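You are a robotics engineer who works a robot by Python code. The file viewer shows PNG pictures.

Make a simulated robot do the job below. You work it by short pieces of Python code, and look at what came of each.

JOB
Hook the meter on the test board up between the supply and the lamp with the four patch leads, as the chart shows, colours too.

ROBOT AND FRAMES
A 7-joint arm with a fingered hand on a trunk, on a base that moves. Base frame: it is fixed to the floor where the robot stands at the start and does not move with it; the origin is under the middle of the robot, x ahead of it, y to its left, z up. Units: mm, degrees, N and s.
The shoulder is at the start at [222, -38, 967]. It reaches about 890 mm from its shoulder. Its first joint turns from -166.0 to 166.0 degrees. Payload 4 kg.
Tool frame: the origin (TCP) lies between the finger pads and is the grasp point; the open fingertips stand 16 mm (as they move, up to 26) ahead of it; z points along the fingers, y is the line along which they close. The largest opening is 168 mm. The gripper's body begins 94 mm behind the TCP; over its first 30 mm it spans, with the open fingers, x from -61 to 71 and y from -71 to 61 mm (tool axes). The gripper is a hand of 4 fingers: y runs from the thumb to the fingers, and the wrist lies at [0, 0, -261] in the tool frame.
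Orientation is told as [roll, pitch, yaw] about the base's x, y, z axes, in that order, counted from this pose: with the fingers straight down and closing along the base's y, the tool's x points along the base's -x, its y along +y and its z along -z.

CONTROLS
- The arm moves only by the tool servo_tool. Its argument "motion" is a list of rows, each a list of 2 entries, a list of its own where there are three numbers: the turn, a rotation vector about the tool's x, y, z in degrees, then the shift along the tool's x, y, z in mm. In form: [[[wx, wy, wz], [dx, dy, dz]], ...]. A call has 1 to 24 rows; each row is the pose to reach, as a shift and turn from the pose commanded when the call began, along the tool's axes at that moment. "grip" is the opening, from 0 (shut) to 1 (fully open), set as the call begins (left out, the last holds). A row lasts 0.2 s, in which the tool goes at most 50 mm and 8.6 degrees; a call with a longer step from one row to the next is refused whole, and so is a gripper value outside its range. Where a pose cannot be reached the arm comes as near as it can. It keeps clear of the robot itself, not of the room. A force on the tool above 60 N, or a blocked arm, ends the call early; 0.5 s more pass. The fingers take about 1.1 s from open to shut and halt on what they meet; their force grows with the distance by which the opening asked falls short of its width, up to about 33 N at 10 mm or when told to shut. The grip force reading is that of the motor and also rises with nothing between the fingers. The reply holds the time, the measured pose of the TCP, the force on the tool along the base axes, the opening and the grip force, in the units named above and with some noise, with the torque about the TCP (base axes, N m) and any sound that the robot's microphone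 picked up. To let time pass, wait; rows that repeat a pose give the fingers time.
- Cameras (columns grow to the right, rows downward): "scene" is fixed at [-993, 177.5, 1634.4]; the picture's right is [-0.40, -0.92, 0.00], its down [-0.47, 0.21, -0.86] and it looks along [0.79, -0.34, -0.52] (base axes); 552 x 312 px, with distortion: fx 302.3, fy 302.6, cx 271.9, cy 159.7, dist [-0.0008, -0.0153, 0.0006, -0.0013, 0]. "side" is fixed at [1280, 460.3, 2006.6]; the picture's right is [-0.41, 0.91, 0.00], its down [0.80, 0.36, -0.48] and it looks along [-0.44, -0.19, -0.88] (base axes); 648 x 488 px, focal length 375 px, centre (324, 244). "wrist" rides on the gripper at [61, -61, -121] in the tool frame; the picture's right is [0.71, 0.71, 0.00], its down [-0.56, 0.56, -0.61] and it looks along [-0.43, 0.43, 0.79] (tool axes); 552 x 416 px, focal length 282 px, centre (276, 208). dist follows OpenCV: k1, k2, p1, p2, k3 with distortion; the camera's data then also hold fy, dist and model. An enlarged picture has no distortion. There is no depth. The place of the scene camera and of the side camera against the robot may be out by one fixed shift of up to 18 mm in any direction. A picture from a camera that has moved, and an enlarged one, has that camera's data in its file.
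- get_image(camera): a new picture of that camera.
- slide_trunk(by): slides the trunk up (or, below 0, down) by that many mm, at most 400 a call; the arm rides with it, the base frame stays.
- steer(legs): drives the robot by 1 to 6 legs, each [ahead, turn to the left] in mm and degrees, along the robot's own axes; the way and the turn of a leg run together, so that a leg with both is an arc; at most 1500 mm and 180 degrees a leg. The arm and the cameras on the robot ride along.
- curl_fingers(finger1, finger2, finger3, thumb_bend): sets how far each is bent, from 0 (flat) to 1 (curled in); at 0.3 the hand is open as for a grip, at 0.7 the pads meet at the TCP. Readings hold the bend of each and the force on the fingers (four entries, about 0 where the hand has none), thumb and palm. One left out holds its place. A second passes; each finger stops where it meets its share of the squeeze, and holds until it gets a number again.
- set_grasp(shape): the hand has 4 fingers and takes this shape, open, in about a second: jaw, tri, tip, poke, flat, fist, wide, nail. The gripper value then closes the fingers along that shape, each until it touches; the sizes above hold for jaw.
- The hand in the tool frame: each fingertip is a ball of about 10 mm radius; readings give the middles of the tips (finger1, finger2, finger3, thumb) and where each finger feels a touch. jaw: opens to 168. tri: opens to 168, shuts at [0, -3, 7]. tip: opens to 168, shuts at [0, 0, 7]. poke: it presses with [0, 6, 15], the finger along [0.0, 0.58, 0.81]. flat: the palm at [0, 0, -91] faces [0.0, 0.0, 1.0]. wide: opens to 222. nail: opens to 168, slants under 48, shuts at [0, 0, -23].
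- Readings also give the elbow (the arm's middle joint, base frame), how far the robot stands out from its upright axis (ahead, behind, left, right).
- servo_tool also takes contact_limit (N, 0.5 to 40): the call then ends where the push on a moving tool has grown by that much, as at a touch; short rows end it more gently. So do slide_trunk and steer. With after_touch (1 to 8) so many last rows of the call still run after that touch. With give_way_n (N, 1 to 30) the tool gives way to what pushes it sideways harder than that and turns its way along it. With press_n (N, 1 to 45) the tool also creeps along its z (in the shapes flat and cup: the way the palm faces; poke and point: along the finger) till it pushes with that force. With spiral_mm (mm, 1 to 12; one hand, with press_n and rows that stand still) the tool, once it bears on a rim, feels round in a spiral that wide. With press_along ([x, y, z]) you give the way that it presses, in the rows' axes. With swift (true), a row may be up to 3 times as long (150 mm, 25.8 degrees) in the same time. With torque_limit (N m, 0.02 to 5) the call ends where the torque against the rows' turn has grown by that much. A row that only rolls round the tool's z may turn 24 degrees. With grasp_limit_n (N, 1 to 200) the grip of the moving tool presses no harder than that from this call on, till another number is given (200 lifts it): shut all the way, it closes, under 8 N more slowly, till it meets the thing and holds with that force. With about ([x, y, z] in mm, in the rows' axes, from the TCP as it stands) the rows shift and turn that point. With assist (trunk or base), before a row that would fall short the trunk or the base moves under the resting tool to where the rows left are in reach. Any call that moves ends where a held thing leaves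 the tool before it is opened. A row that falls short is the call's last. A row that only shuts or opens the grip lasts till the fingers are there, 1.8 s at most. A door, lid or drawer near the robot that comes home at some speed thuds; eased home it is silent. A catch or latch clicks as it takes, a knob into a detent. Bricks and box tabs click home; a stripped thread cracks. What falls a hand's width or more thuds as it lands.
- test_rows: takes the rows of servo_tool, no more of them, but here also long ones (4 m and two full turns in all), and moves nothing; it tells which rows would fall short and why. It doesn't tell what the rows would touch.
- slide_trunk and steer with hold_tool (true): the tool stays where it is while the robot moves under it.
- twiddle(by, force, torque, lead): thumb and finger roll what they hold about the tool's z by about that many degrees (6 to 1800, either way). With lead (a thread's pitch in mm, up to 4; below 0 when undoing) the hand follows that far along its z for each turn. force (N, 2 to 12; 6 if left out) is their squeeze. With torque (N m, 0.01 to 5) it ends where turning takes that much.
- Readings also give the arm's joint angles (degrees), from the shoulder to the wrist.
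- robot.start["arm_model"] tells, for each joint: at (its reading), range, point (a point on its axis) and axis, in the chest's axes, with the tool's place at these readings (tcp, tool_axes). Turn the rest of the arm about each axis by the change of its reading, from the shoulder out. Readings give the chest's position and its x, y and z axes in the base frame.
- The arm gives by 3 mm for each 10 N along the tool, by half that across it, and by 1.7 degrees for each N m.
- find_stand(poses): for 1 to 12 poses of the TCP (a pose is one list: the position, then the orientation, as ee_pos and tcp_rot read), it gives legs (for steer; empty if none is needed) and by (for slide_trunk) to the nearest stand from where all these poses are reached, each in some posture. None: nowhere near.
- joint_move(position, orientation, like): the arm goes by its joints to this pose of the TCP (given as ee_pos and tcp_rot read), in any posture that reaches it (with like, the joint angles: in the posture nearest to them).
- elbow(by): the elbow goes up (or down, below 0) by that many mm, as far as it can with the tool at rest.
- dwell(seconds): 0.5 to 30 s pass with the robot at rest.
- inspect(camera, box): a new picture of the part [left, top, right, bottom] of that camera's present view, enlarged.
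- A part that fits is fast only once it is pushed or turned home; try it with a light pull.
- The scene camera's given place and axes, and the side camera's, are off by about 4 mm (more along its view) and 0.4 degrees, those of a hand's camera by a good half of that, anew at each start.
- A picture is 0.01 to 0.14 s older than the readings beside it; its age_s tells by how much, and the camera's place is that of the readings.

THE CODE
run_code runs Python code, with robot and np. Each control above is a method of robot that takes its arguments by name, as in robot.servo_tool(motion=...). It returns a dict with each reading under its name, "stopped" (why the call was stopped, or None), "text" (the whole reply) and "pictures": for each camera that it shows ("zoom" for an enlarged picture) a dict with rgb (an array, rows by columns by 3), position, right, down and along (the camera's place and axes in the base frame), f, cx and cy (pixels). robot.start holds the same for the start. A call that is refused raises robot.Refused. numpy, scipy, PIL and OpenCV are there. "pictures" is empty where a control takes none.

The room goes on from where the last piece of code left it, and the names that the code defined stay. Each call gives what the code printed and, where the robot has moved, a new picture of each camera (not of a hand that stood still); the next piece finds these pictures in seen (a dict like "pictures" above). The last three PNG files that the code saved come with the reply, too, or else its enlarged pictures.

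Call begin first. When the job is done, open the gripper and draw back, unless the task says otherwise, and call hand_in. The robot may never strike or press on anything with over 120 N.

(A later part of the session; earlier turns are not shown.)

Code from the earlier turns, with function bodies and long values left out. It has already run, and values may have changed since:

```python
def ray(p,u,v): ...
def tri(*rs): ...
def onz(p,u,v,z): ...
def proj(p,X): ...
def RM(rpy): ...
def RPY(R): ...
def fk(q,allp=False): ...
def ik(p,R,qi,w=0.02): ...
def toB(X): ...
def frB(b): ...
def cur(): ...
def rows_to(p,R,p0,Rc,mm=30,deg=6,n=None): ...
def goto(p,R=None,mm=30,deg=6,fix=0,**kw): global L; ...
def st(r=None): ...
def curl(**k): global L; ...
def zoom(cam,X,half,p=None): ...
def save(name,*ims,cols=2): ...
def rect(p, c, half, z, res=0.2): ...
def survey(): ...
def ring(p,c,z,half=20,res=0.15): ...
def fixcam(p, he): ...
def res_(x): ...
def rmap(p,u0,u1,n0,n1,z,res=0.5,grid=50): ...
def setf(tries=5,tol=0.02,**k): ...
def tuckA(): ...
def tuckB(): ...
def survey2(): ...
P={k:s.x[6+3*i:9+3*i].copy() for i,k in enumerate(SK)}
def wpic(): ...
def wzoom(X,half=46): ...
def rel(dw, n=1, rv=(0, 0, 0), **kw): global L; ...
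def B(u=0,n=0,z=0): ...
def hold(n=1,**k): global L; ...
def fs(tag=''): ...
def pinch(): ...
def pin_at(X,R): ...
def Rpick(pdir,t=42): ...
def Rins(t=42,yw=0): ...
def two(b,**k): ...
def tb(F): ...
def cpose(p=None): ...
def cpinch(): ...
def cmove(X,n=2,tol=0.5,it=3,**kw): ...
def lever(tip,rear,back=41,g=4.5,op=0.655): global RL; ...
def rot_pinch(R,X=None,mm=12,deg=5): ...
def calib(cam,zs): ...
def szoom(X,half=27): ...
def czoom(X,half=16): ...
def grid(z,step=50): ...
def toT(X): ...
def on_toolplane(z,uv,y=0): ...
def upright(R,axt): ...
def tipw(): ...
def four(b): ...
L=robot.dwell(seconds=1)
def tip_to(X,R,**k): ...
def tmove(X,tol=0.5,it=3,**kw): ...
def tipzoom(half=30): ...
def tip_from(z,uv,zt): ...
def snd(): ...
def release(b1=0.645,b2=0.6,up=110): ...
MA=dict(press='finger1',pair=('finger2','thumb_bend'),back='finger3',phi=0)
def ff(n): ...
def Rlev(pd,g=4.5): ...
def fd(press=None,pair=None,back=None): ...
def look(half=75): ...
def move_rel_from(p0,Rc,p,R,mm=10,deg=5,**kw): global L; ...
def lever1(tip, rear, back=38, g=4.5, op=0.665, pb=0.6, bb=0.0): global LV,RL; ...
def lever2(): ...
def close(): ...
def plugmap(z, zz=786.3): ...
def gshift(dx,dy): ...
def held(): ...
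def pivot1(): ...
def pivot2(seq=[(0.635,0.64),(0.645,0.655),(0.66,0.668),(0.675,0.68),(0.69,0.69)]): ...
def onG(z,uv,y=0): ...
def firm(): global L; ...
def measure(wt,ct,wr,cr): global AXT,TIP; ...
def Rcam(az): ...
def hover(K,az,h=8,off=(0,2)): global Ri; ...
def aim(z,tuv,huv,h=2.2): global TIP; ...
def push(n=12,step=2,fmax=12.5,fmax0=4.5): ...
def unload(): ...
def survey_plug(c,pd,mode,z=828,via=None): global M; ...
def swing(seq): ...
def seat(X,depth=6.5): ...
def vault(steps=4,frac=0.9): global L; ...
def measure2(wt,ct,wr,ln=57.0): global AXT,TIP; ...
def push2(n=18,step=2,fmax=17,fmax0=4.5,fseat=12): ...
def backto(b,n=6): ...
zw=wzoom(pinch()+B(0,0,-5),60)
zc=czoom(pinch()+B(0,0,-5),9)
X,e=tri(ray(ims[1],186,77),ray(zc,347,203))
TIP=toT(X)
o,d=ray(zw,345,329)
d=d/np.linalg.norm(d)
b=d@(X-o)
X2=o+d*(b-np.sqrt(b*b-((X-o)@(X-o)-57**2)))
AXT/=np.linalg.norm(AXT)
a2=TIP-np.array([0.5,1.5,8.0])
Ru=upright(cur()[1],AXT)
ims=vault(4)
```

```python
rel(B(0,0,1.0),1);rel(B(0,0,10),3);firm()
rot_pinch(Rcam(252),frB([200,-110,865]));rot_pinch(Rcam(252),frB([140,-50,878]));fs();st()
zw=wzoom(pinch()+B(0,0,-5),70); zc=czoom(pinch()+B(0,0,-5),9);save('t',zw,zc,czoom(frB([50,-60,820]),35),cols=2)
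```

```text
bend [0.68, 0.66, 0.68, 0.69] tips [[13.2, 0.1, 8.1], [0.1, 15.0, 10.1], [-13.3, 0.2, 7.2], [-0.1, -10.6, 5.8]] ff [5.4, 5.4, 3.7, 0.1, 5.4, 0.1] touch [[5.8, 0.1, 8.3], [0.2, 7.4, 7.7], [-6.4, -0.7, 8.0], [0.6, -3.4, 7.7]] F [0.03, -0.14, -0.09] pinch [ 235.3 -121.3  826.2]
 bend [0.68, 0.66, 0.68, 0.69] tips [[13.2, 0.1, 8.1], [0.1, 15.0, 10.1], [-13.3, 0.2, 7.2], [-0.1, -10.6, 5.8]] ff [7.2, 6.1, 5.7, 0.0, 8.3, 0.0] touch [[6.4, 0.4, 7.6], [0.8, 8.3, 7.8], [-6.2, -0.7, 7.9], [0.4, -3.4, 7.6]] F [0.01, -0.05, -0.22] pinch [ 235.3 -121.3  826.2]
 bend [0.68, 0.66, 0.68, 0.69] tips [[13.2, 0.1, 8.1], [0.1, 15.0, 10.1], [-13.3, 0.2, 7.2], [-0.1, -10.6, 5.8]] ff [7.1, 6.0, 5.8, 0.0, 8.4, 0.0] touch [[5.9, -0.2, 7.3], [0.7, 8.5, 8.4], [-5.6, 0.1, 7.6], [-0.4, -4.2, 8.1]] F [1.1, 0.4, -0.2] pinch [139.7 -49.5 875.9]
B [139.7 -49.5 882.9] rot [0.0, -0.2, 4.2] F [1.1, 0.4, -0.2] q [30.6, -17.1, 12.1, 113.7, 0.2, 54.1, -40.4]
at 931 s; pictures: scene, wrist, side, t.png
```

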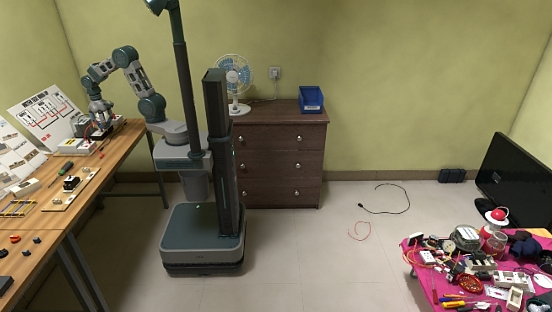

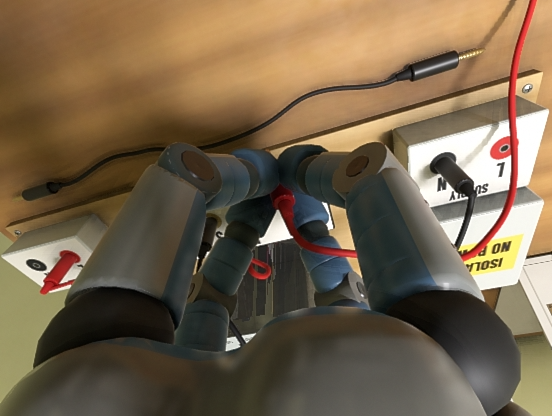

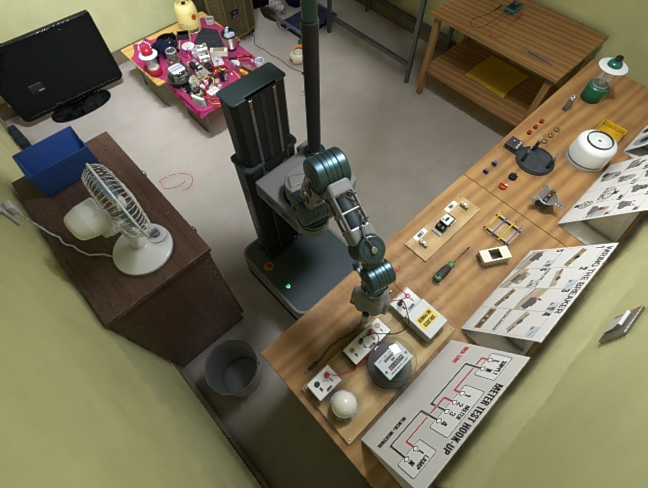

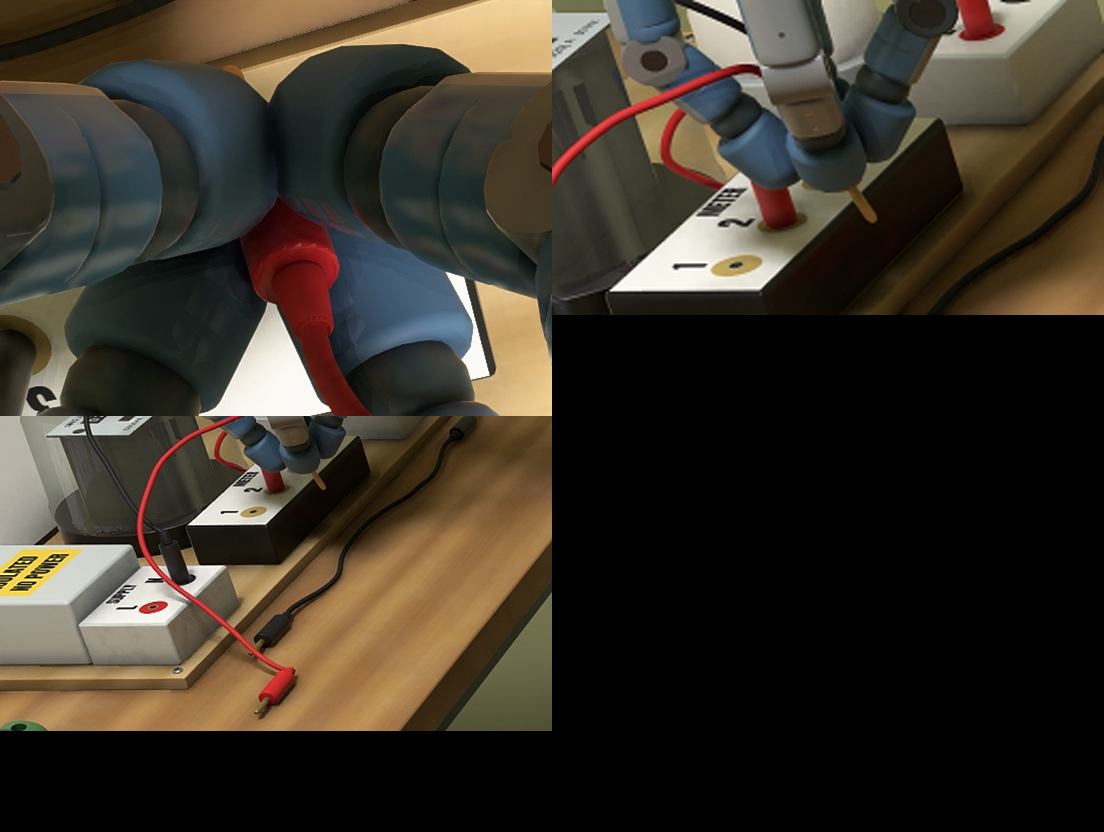

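```python
measure2((233,72),(320,219),(310,325));print(np.degrees(np.arccos(AXT[2])));Ri=upright(Rcam(252),AXT);print(tb(Ri[:,2]*100))
```

```text
tip [-1.1 -6.3 41.9] [0.8, 0.8] rear [  1.7   5.6 -13.8] axis [ -4.8 -20.9  97.7] at pinch [0.6 1.1 7.5]
front in scene [298.5 181.5] tip [322.2 219.4]
12.408681551991355
[-13.8  16.5 -97.7]
at 931 s; pictures: none, as the robot has not moved
```

```python
K='M1';z0=hover(K,257)
```

```text
bend [0.68, 0.66, 0.68, 0.69] tips [[13.2, 0.1, 8.1], [0.1, 15.0, 10.1], [-13.3, 0.2, 7.2], [-0.3, -10.1, 6.1]] ff [7.0, 6.0, 5.9, 0.1, 8.6, 0.0] touch [[6.2, 0.3, 7.6], [0.0, 7.6, 8.0], [-6.5, -0.4, 7.5], [0.1, -4.2, 7.5]] F [0.9, -1.4, 0.3] pinch [139.6   1.7 867.6]
B [140.7   0.7 874.4] rot [12.3, 2.9, 9.1] F [0.9, -1.4, 0.3] q [34.3, -12.8, 18.6, 108.2, -17.0, 46.6, -39.8]
[274.3 207.4] [258.9 117.3]
at 936 s; pictures: scene, wrist, side, t.png
```

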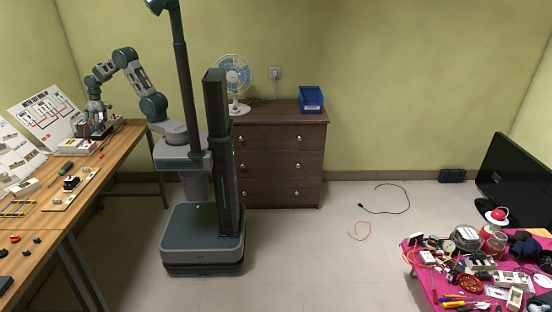

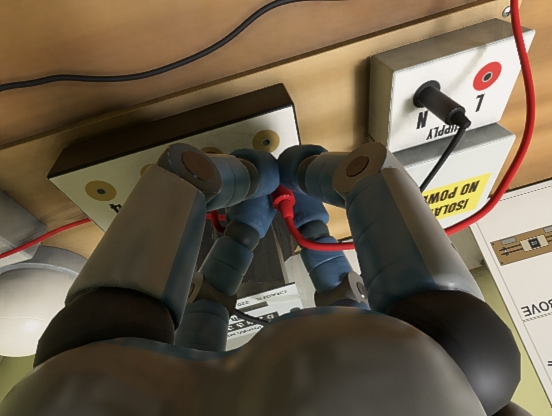

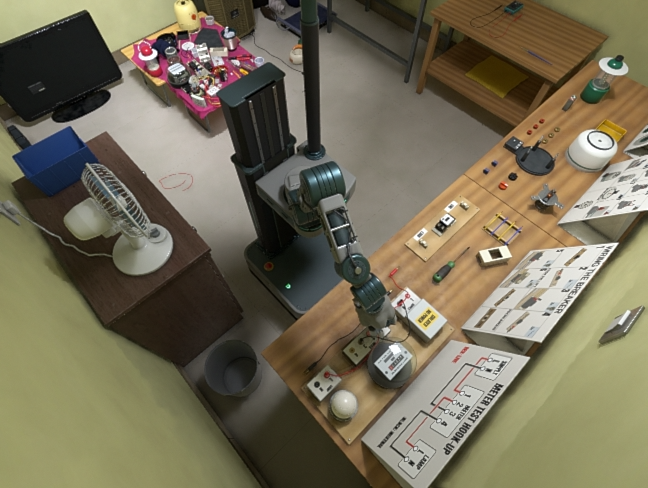

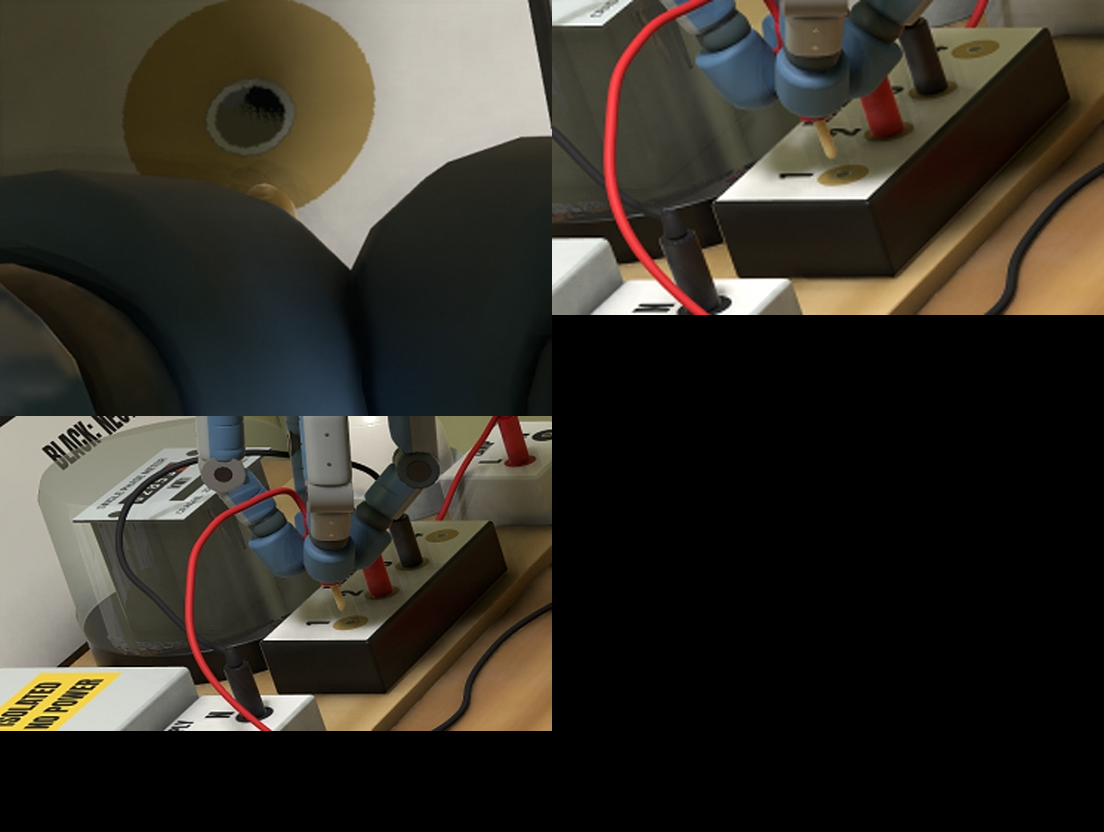

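```python
z0=aim(z0,(267,201),(250,118))
```

```text
move [-0.5 -1.3 -6.4]
h 1.179930581779331 tip [276.2 210.2] foot [273.4 200.8]
at 937 s; pictures: scene, wrist, side, t.png
```

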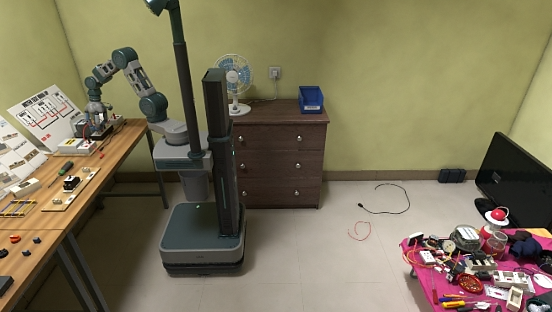

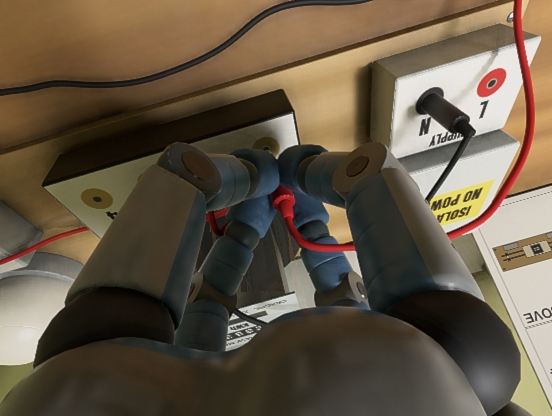

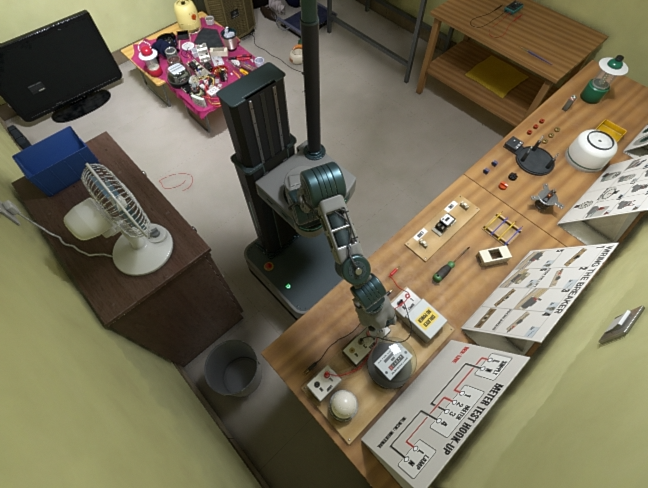

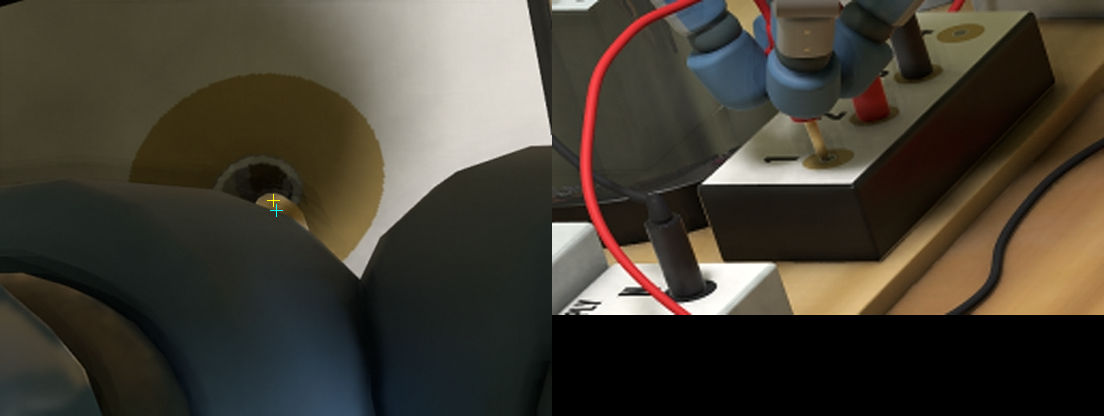

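```python
z0=aim(z0,(277,213),(259,192),h=1.5)
ok=push(9,fmax=5.5);print(ok);fs();save('t',z0,czoom(P[K]+B(0,0,15),10))
```

```text
move [ 0.8 -1.3  0.3]
h 1.7956302335054488 tip [277.  208.3] foot [272.8 194.3]
0.1 [137.9  -1.8 824.7] [-0.4  1.3  2.3] [7.1, 6.0, 6.1, 0.0, 8.7, 0.1] []
2.4 [138.   -1.3 822.4] [-0.2  0.6  2.7] [7.2, 6.0, 6.2, 0.0, 8.7, 0.0] []
3.6 [138.3  -1.7 821.2] [-0.1  0.5  4.3] [8.2, 5.3, 8.3, 0.0, 8.6, 0.0] []
4.4 [138.8  -1.6 820.4] [-0.4  1.   6.1] [8.4, 5.5, 8.4, 0.0, 8.8, 0.0] []
False
 bend [0.68, 0.66, 0.68, 0.7] tips [[12.6, 0.0, 8.7], [0.1, 15.0, 10.1], [-12.2, 0.5, 8.4], [0.4, -10.2, 6.4]] ff [8.4, 5.5, 8.4, 0.0, 8.8, 0.0] touch [[5.8, -0.3, 8.3], [0.2, 7.3, 9.3], [-6.0, 0.4, 8.7], [0.1, -4.3, 9.1]] F [0.01, 1.03, 6.11] pinch [140.4  -1.6 856.1]
at 944 s; pictures: scene, wrist, side, t.png
```

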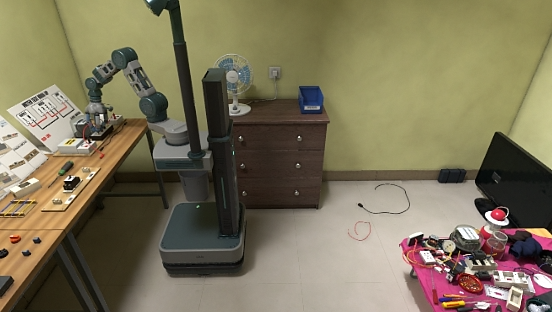

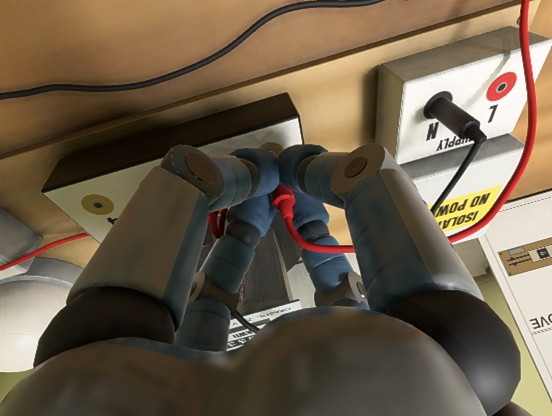

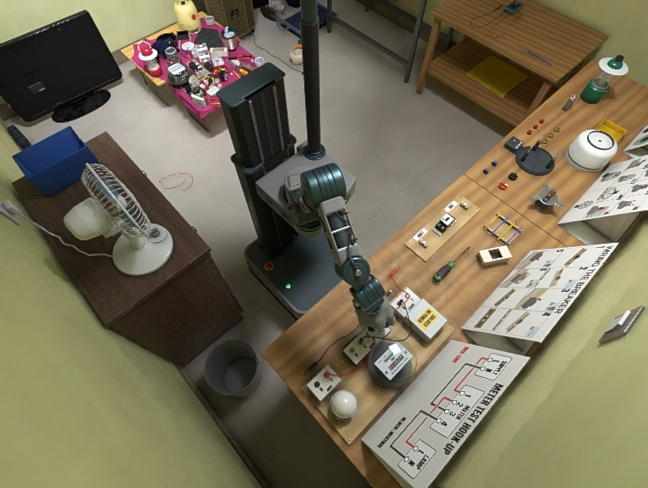

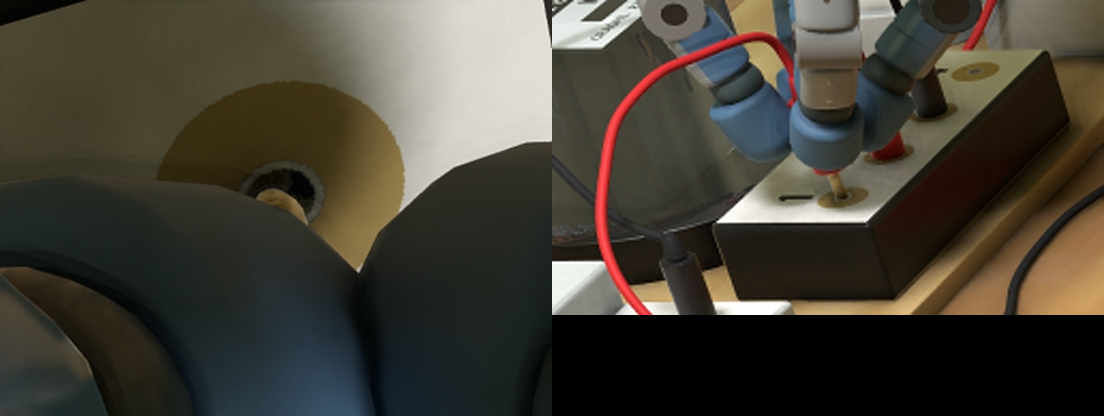

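```python
def push3(n=10,step=1.5,fmax=7.5,dmax=14,gain=0.35):
    for i in range(n):
        F=tb(np.array(L['mean force']))
        rel(B(gain*F[0],gain*F[1],-step),2);s=snd();hold(2);s+=snd();F=tb(np.array(L['mean force']));dep=P[K][2]-tipw()[2]
        print(round(dep,1),toB(tipw()),F,L['finger forces'],s)
        if F[2]>fmax or dep>dmax or s: break
rel(B(-0.4,0.6,0),1);hold(2);fs()
push3(8,fmax=8.5);fs();save('t',czoom(P[K]+B(0,0,15),8),look(65))
```

```text
bend [0.68, 0.66, 0.68, 0.7] tips [[12.6, 0.0, 8.7], [0.1, 15.0, 10.1], [-12.2, 0.5, 8.4], [0.4, -10.2, 6.4]] ff [8.3, 5.5, 8.7, 0.0, 9.0, 0.0] touch [[5.2, -0.3, 8.5], [-0.1, 7.7, 7.9], [-6.3, 0.3, 8.7], [-0.3, -4.2, 9.2]] F [0.55, 0.51, 5.52] pinch [139.   -0.7 855.9]
4.8 [139.  -1. 820.] [0.2 0.6 7.5] [8.5, 5.5, 8.9, 0.0, 9.3, 0.0] []
8.0 [139.5  -1.6 816.8] [-0.5  0.7  7.6] [8.7, 5.4, 8.8, 0.0, 9.5, 0.1] []
8.1 [137.8  -1.  816.7] [0.2 0.4 8.2] [8.6, 5.4, 9.0, 0.1, 9.6, 0.0] []
8.6 [138.2  -0.9 816.2] [-0.6 -0.4  9. ] [8.9, 5.3, 8.8, 0.0, 10.0, 0.0] []
 bend [0.68, 0.66, 0.68, 0.7] tips [[13.0, 0.0, 7.7], [0.1, 15.0, 10.1], [-12.2, 0.5, 8.4], [0.4, -10.2, 6.4]] ff [8.9, 5.3, 8.8, 0.0, 10.0, 0.0] touch [[6.3, -0.5, 8.3], [0.2, 8.5, 8.7], [-5.4, 0.4, 8.1], [0.7, -3.6, 9.4]] F [-0.73, -0.12, 9.0] pinch [139.9   1.1 852.3]
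at 949 s; pictures: scene, wrist, side, t.png
```

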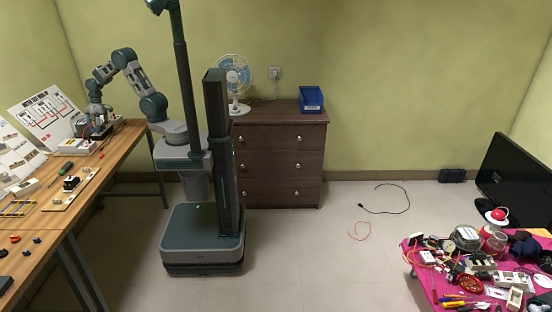

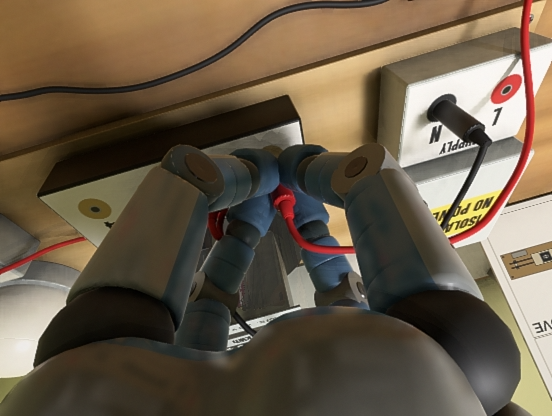

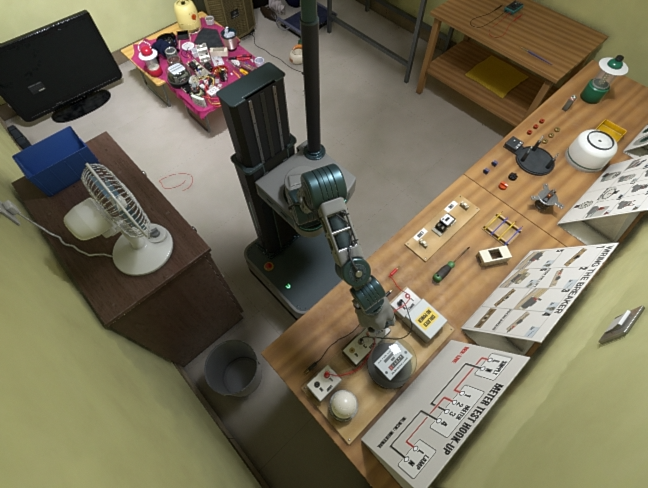

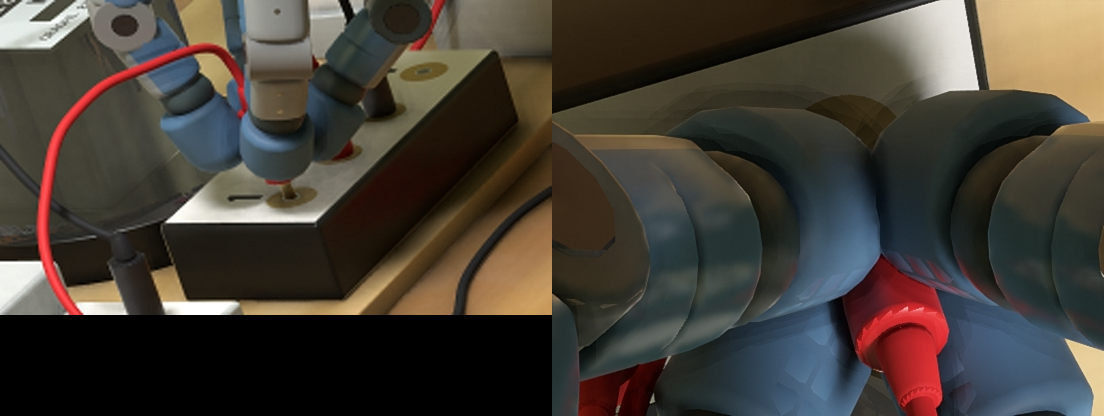

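```python
print(L['ft_torque'])
push3(6,step=1.3,fmax=12,dmax=12.5);fs();print(L['ft_torque']);save('t',czoom(P[K]+B(0,0,15),8),szoom(P[K]+B(0,0,15),14))
```

```text
[-0.06, -0.11, 0.1]
10.1 [136.8  -0.7 814.7] [-0.5 -0.1  8.6] [8.7, 5.4, 7.8, 0.1, 9.4, 0.0] []
11.4 [138.5  -0.8 813.4] [-0.8 -1.  11.3] [9.1, 5.5, 8.1, 0.1, 9.8, 0.1] []
11.9 [138.7  -1.1 813. ] [-0.9 -1.5 13.6] [9.6, 5.5, 8.6, 0.0, 10.4, 0.0] []
 bend [0.68, 0.66, 0.68, 0.71] tips [[13.0, 0.0, 7.7], [0.1, 15.0, 10.1], [-12.2, 0.5, 7.2], [-0.1, -10.8, 6.8]] ff [9.6, 5.5, 8.6, 0.0, 10.4, 0.0] touch [[6.5, 0.2, 8.3], [0.2, 8.7, 8.0], [-5.9, 0.1, 7.7], [0.3, -3.6, 7.6]] F [-1.41, -1.02, 13.58] pinch [138.7  -0.6 849.5]
[-0.07, -0.09, 0.06]
at 953 s; pictures: scene, wrist, side, t.png
```

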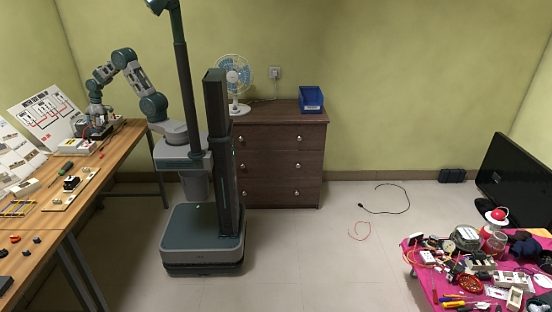

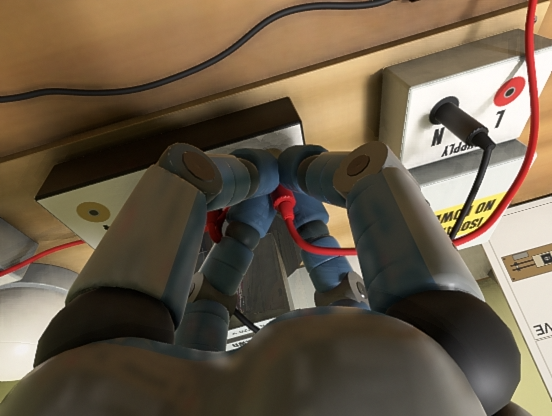

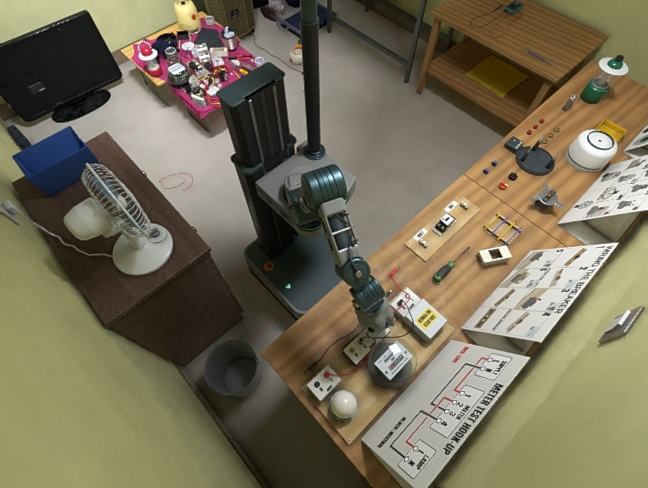

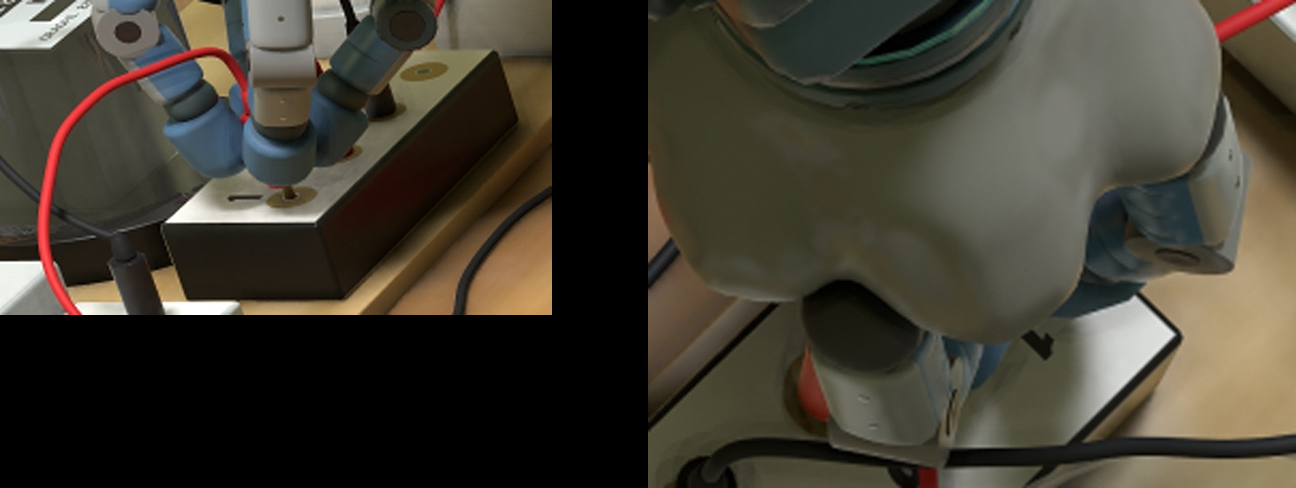

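```python
rel(B(0,0,0.45*L['mean force'][2]),3);hold(2);fs('eased')
four(0.655);four(0.655);fs('open')
za=czoom(P[K]+B(0,0,15),8)
for it in range(3):
    rot_pinch(Rcam(252),P[K]+B(0,0,26))
    if not L['stopped']: break
fs('centred');st()
save('t',za,czoom(P[K]+B(0,0,15),8),wzoom(P[K]+B(0,0,20),60),cols=2)
```

```text
eased bend [0.68, 0.66, 0.68, 0.71] tips [[13.0, 0.0, 7.7], [0.1, 15.0, 10.1], [-12.2, 0.5, 7.2], [-0.1, -10.8, 6.8]] ff [8.2, 5.4, 7.8, 0.0, 8.4, 0.0] touch [[6.0, -0.6, 7.0], [0.1, 7.4, 7.9], [-4.8, -0.6, 7.9], [0.4, -3.4, 8.9]] F [-0.27, 0.15, 1.03] pinch [137.7  -0.9 848.4]
open bend [0.65, 0.65, 0.66, 0.65] tips [[20.6, -0.5, 7.1], [0.1, 20.4, 7.0], [-18.8, -0.1, 6.4], [0.3, -19.7, 6.9]] ff [0.0, 0.1, 0.0, 0.0, 0.1, 0.0] touch None F [-1.38, 0.44, 0.91] pinch [138.1  -0.8 850.3]
centred bend [0.65, 0.65, 0.65, 0.65] tips [[20.6, -0.5, 7.1], [0.1, 20.4, 7.0], [-20.0, 0.3, 7.4], [0.3, -19.7, 6.9]] ff [0.0, 0.0, 0.0, 0.1, 0.0, 0.0] touch None F [-0.4, -0.5, -0.5] pinch [136.9  -0.5 851.2]
B [136.9  -0.5 858.2] rot [0.3, 0.0, 3.9] F [-0.4, -0.5, -0.5] q [27.8, -14.9, 23.2, 103.4, -0.3, 53.1, -39.2]
at 958 s; pictures: scene, wrist, side, t.png
```

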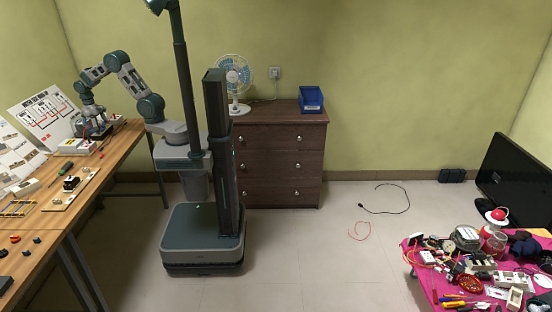

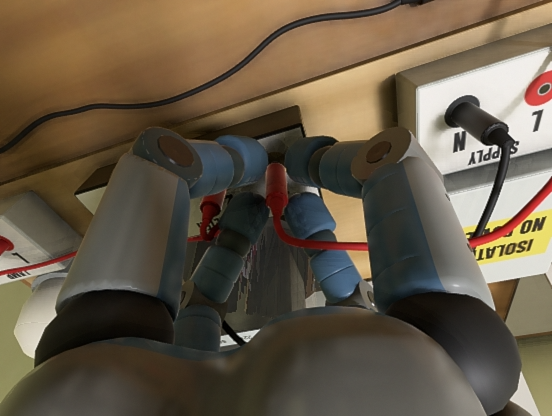

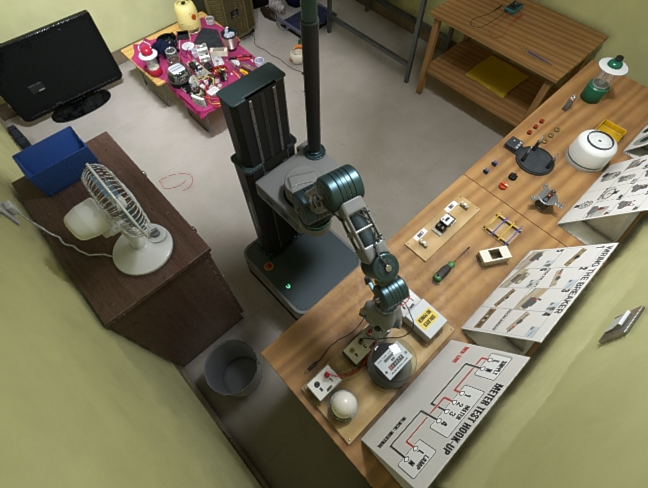

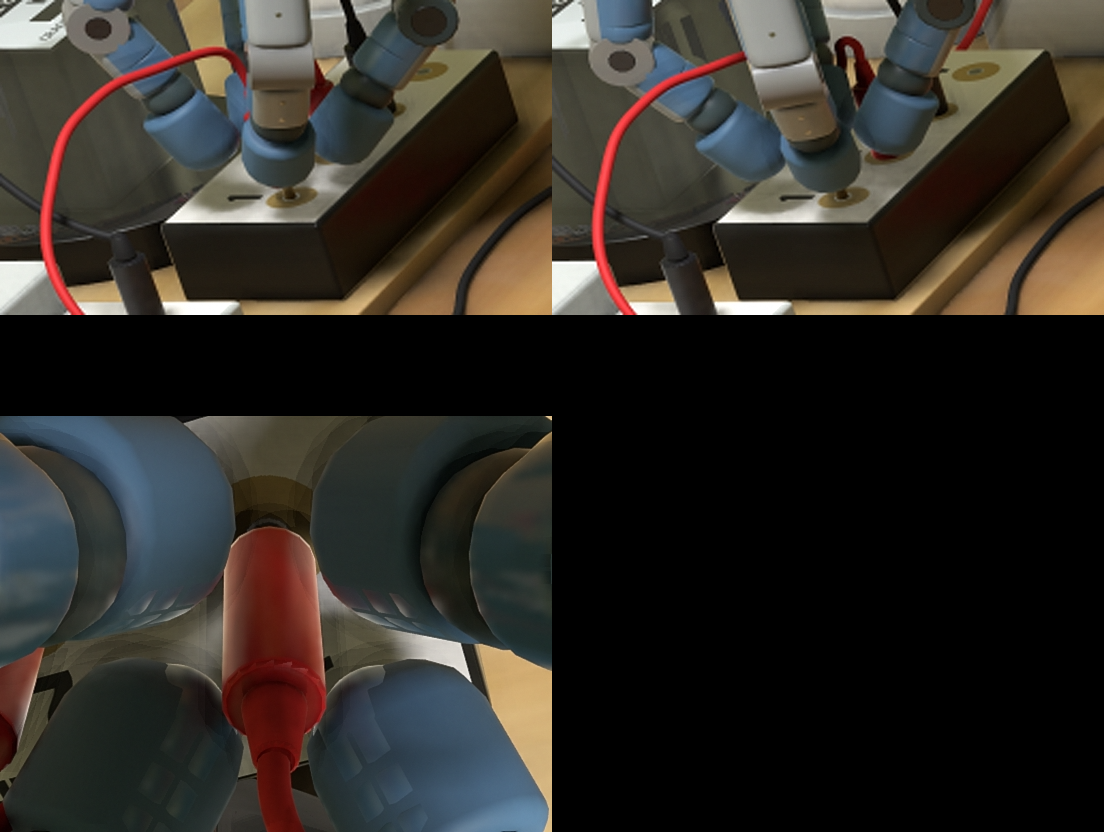

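```python
rel(B(0,0,1.5),1);hold(1,grasp_limit_n=26);four(0.68);fs();four(0.705);L=robot.dwell(seconds=1);fs()
TIP=toT(P[K]+B(0,0,-11))
ok=push2(16,step=1.5,fmax=18,fseat=13);print(ok);fs();save('t',czoom(P[K]+B(0,0,15),10))
```

```text
bend [0.67, 0.68, 0.68, 0.67] tips [[13.6, -0.1, 7.1], [-0.8, 14.4, 6.8], [-13.3, 0.2, 7.3], [0.1, -14.3, 6.1]] ff [1.2, 2.5, 2.7, 0.0, 1.6, 0.0] touch [[6.5, 0.8, 7.9], [-0.7, 5.7, 6.5], [-5.7, -1.3, 6.4], [1.8, -5.8, 6.0]] F [0.11, -0.09, 0.24] pinch [136.1  -0.4 850.4]
 bend [0.68, 0.67, 0.68, 0.7] tips [[13.5, 0.6, 9.2], [-0.3, 14.4, 8.1], [-13.5, 0.4, 9.3], [0.0, -10.9, 7.6]] ff [8.0, 8.7, 8.0, 0.0, 13.8, 0.0] touch [[5.8, 0.5, 9.7], [0.0, 7.1, 9.4], [-6.1, 0.3, 9.5], [0.4, -4.7, 7.9]] F [0.4, -0.12, 2.88] pinch [137.6  -2.1 853.4]
11.2 [137.3  -1.3 813.6] [-0.   0.3  4.7] [8.3, 8.8, 8.2, 0.0, 14.0, 0.0] []
13.7 [136.6  -1.6 811.1] [ 0.1 -0.3  6.8] [8.4, 8.8, 8.4, 0.1, 14.2, 0.0] []
13.0 [137.5  -1.8 811.8] [ 0.3 -0.   8.2] [8.8, 8.9, 8.5, 0.0, 14.5, 0.1] []
15.2 [138.3  -1.1 809.6] [-0.1 -0.1 10.2] [9.0, 9.2, 8.9, 0.0, 14.9, 0.0] []
15.4 [138.3  -1.1 809.4] [-0.3 -0.4 11.5] [9.1, 9.2, 9.0, 0.0, 15.0, 0.0] []
17.7 [137.3  -0.4 807.1] [-0.1  0.2  8.8] [8.0, 8.3, 8.1, 0.1, 8.3, 0.0] []
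17.8 [137.8  -0.2 807. ] [0.1 0.3 9. ] [8.2, 10.1, 7.9, 0.0, 14.2, 0.0] ['heard: snap']
19.8 [137.2  -0.  805. ] [-0.3 -0.1  9.9] [8.3, 10.1, 7.8, 0.0, 14.3, 0.1] []
20.1 [137.2  -0.2 804.7] [ 1.  -0.5 11.2] [8.1, 9.4, 8.3, 0.1, 13.6, 0.0] []
20.3 [137.4  -0.2 804.5] [ 0.  -0.1 13.5] [8.4, 9.6, 8.3, 0.0, 14.1, 0.0] []
True
 bend [0.68, 0.67, 0.68, 0.7] tips [[13.2, 0.3, 7.9], [-0.3, 14.3, 9.6], [-13.0, 0.0, 9.1], [0.0, -10.9, 7.9]] ff [8.4, 9.6, 8.3, 0.0, 14.1, 0.0] touch [[5.3, 0.5, 7.4], [-0.1, 7.0, 9.6], [-6.0, -0.8, 9.0], [0.0, -4.8, 8.2]] F [-0.03, -0.12, 13.53] pinch [137.6  -1.6 845.2]
at 974 s; pictures: scene, wrist, side, t.png
```

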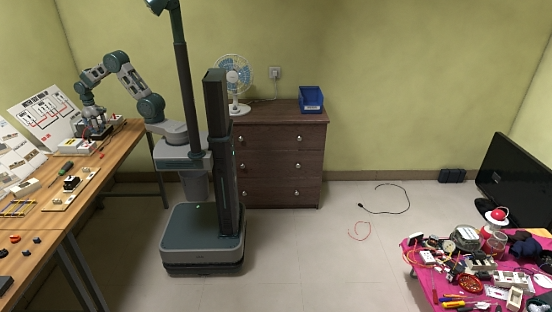

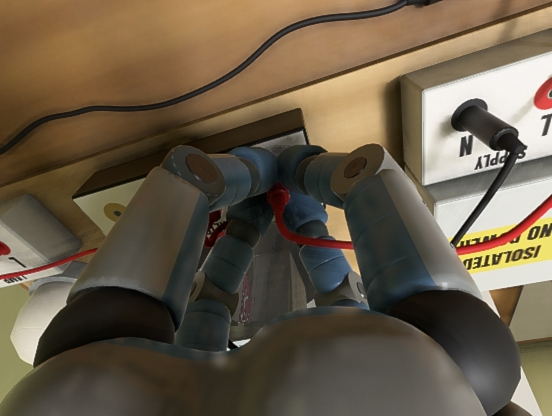

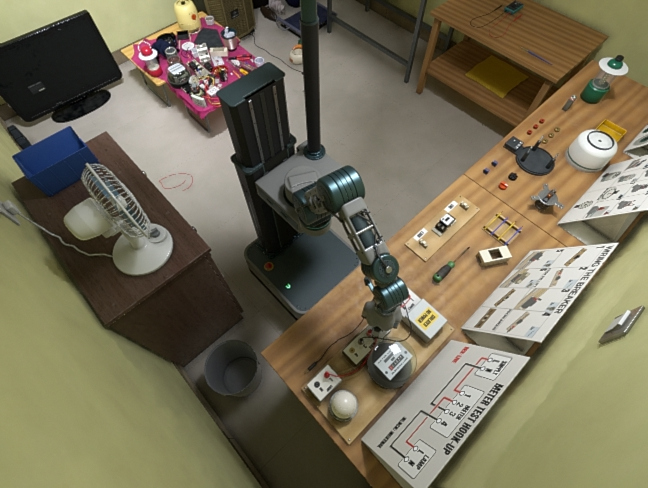

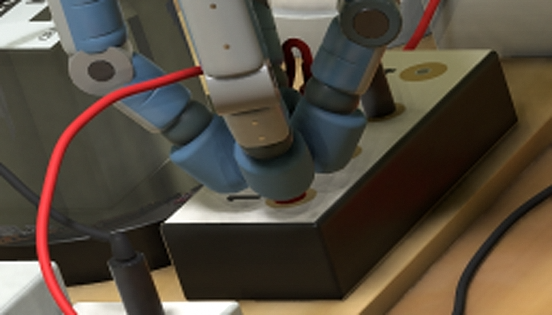

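```python
unload();release(b1=0.645,b2=0.62,up=120);za=czoom(P[K]+B(20,0,15),12)
M=MA;R=Rlev(180,0)
goto(pin_at(frB([60,-90,1000]),cur()[1]),None)
goto(pin_at(frB([-50,-120,1000]),R),R,deg=8)
setf(**fd(0.2,0.2,0.0),tol=0.08)
r=robot.get_image(camera='wrist');zz=r['pictures']['wrist'];st()
save('t',rmap(zz,-200,200,-220,60,786.3,0.5,20),za,czoom(frB([0,-60,810]),30),cols=2)
```

```text
[137.4  -1.9 804.4] [2.  0.4 0.5] []
[137.4  -1.9 804.4] [ 1.2  0.2 -0.1] []
[137.5  -1.8 804.6] [ 1.   0.  -2.3] []
open bend [0.64, 0.64, 0.65, 0.64] tips [[22.5, 0.2, 6.9], [0.1, 21.9, 6.5], [-20.6, 0.2, 7.6], [-0.2, -22.9, 7.7]] ff [0.0, 0.0, 0.1, 0.0, 0.0, 0.1] touch None F [-0.71, 0.37, -0.12] pinch [138.2  -0.6 846.1]
 bend [0.64, 0.64, 0.64, 0.64] tips [[22.5, 0.2, 6.9], [0.1, 21.9, 6.5], [-21.8, 0.2, 7.2], [-0.2, -22.9, 7.7]] ff [0.0, 0.1, 0.0, 0.0, 0.0, 0.0] touch None F [0.0, -0.8, 0.0] pinch [137.5  -1.9 869.5]
 bend [0.62, 0.62, 0.62, 0.62] tips [[25.6, -0.3, 7.3], [0.4, 25.9, 6.6], [-25.7, 0.0, 7.3], [-0.3, -26.9, 5.8]] ff [0.0, 0.1, 0.0, 0.0, 0.0, 0.0] touch None F [0.0, -0.1, 0.0] pinch [135.4  -0.7 969. ]
short by 4.4 0.1 clock: 988.0
ee_pos: [787.2, 426.2, 1004.1]
tcp_rot: [0.0, 0.0, 4.1]
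wrist_force: [-0.7, -0.8, 0.8]
ft_torque: [-0.01, 0.01, 0.01]
finger_gap: 21.9
gripper_force: 0.1
shape: fingers
bend: [0.62, 0.62, 0.62, 0.62]
finger forces: [0.0, 0.1, 0.0, 0.1, 0.1, 0.1]
fingertips: [[25.6, -0.3, 7.3], [0.4, 25.
B [ -49.8 -120.5 1005.4] rot [-0.2, -0.2, -23.1] F [-0.09, 0.04, 0.03] q [7.2, -18.1, -16.2, 118.8, 0.1, 77.6, 11.5]
at 992 s; pictures: scene, wrist, side, t.png
```

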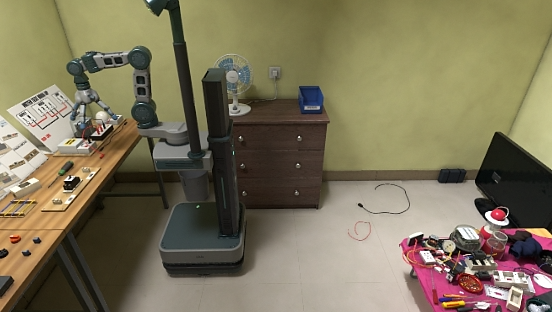

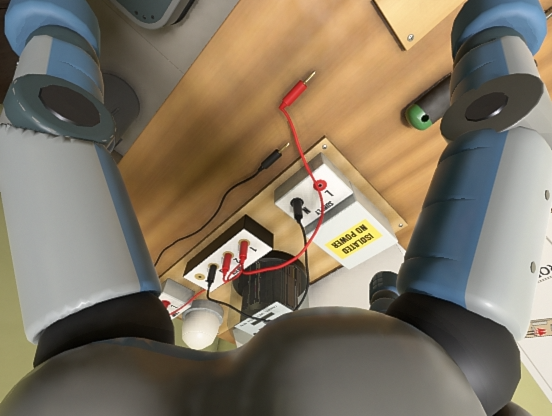

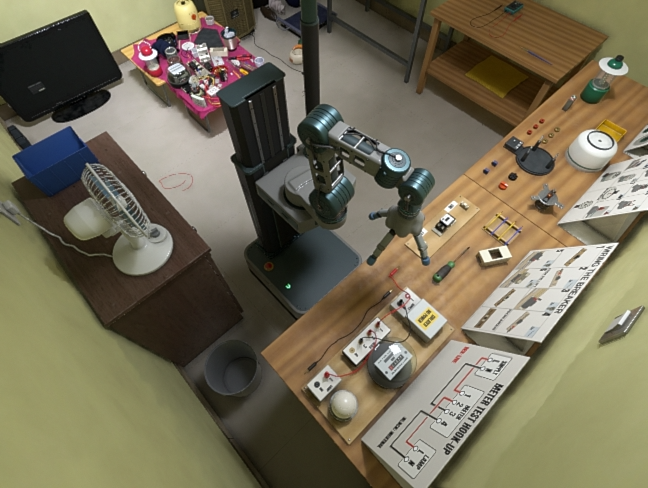

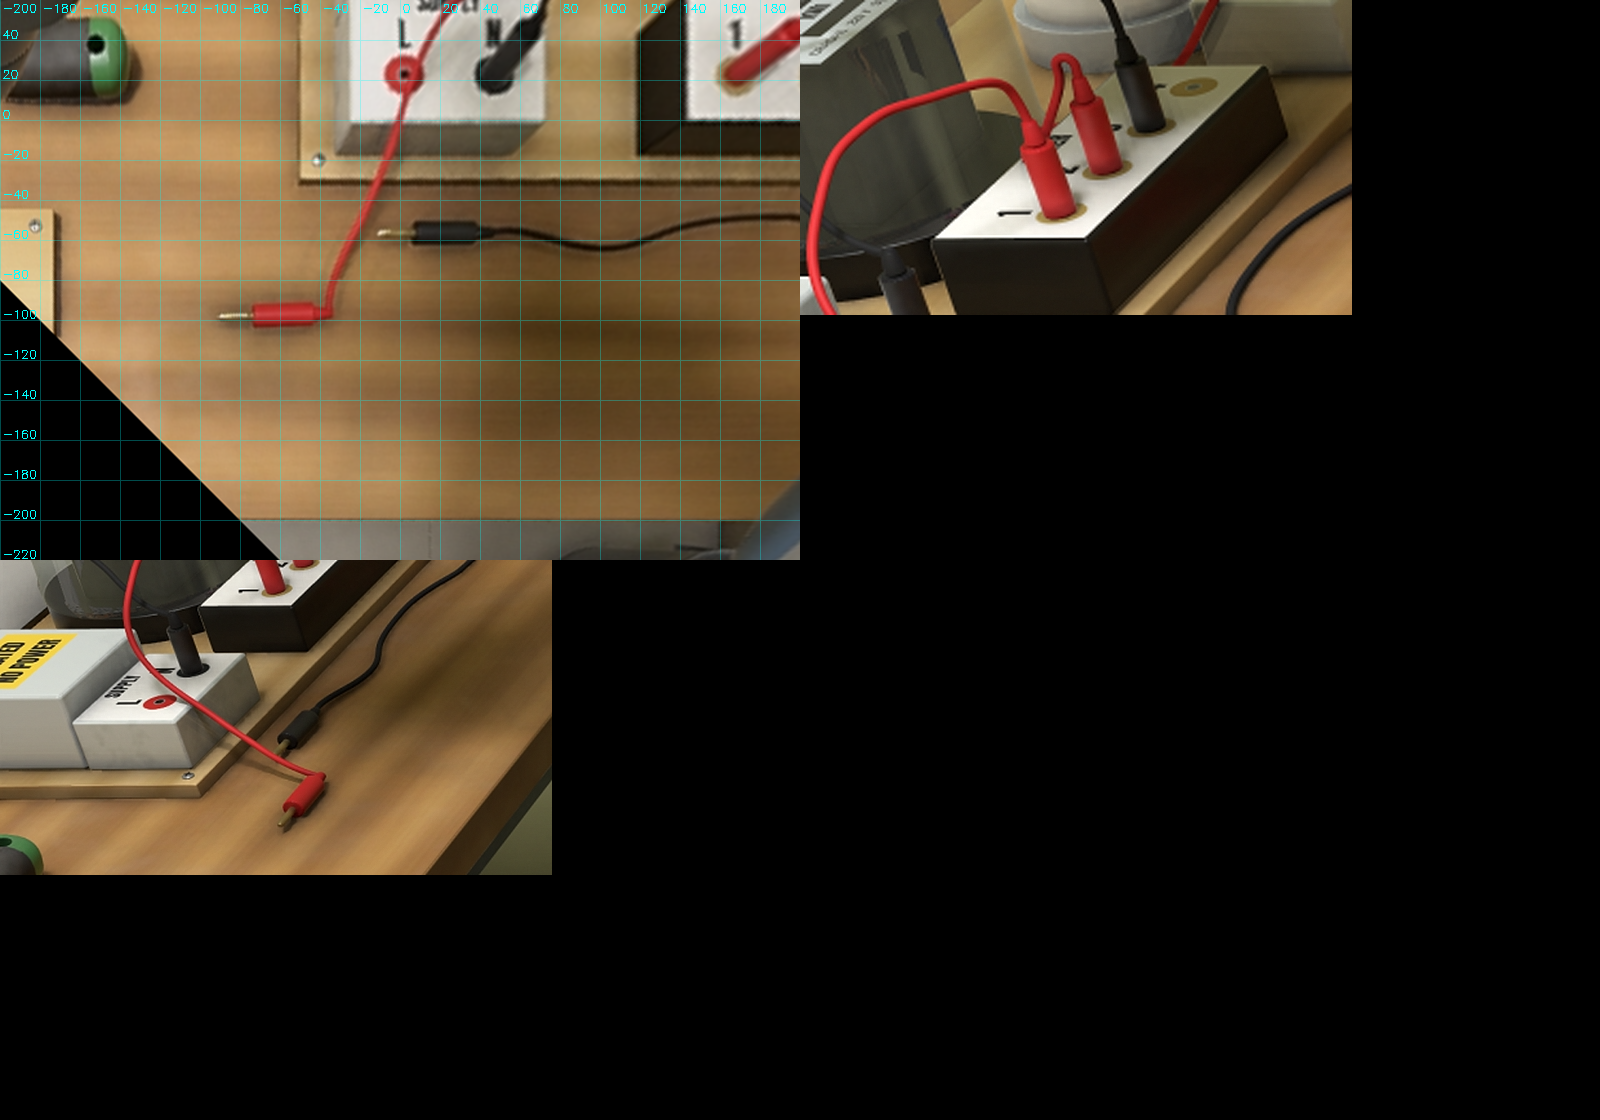

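```python
z1=survey_plug((-52,-97),181.5,MA)
```

```text
B [-50.4 -97.6 834.3] rot [-0.1, 4.8, -21.2] F [0.3, 0.1, -0.1] q [10.4, -15.7, 5.0, 135.1, -6.3, 39.4, 8.1]
at 1002 s; pictures: scene, wrist, side, t.png
```

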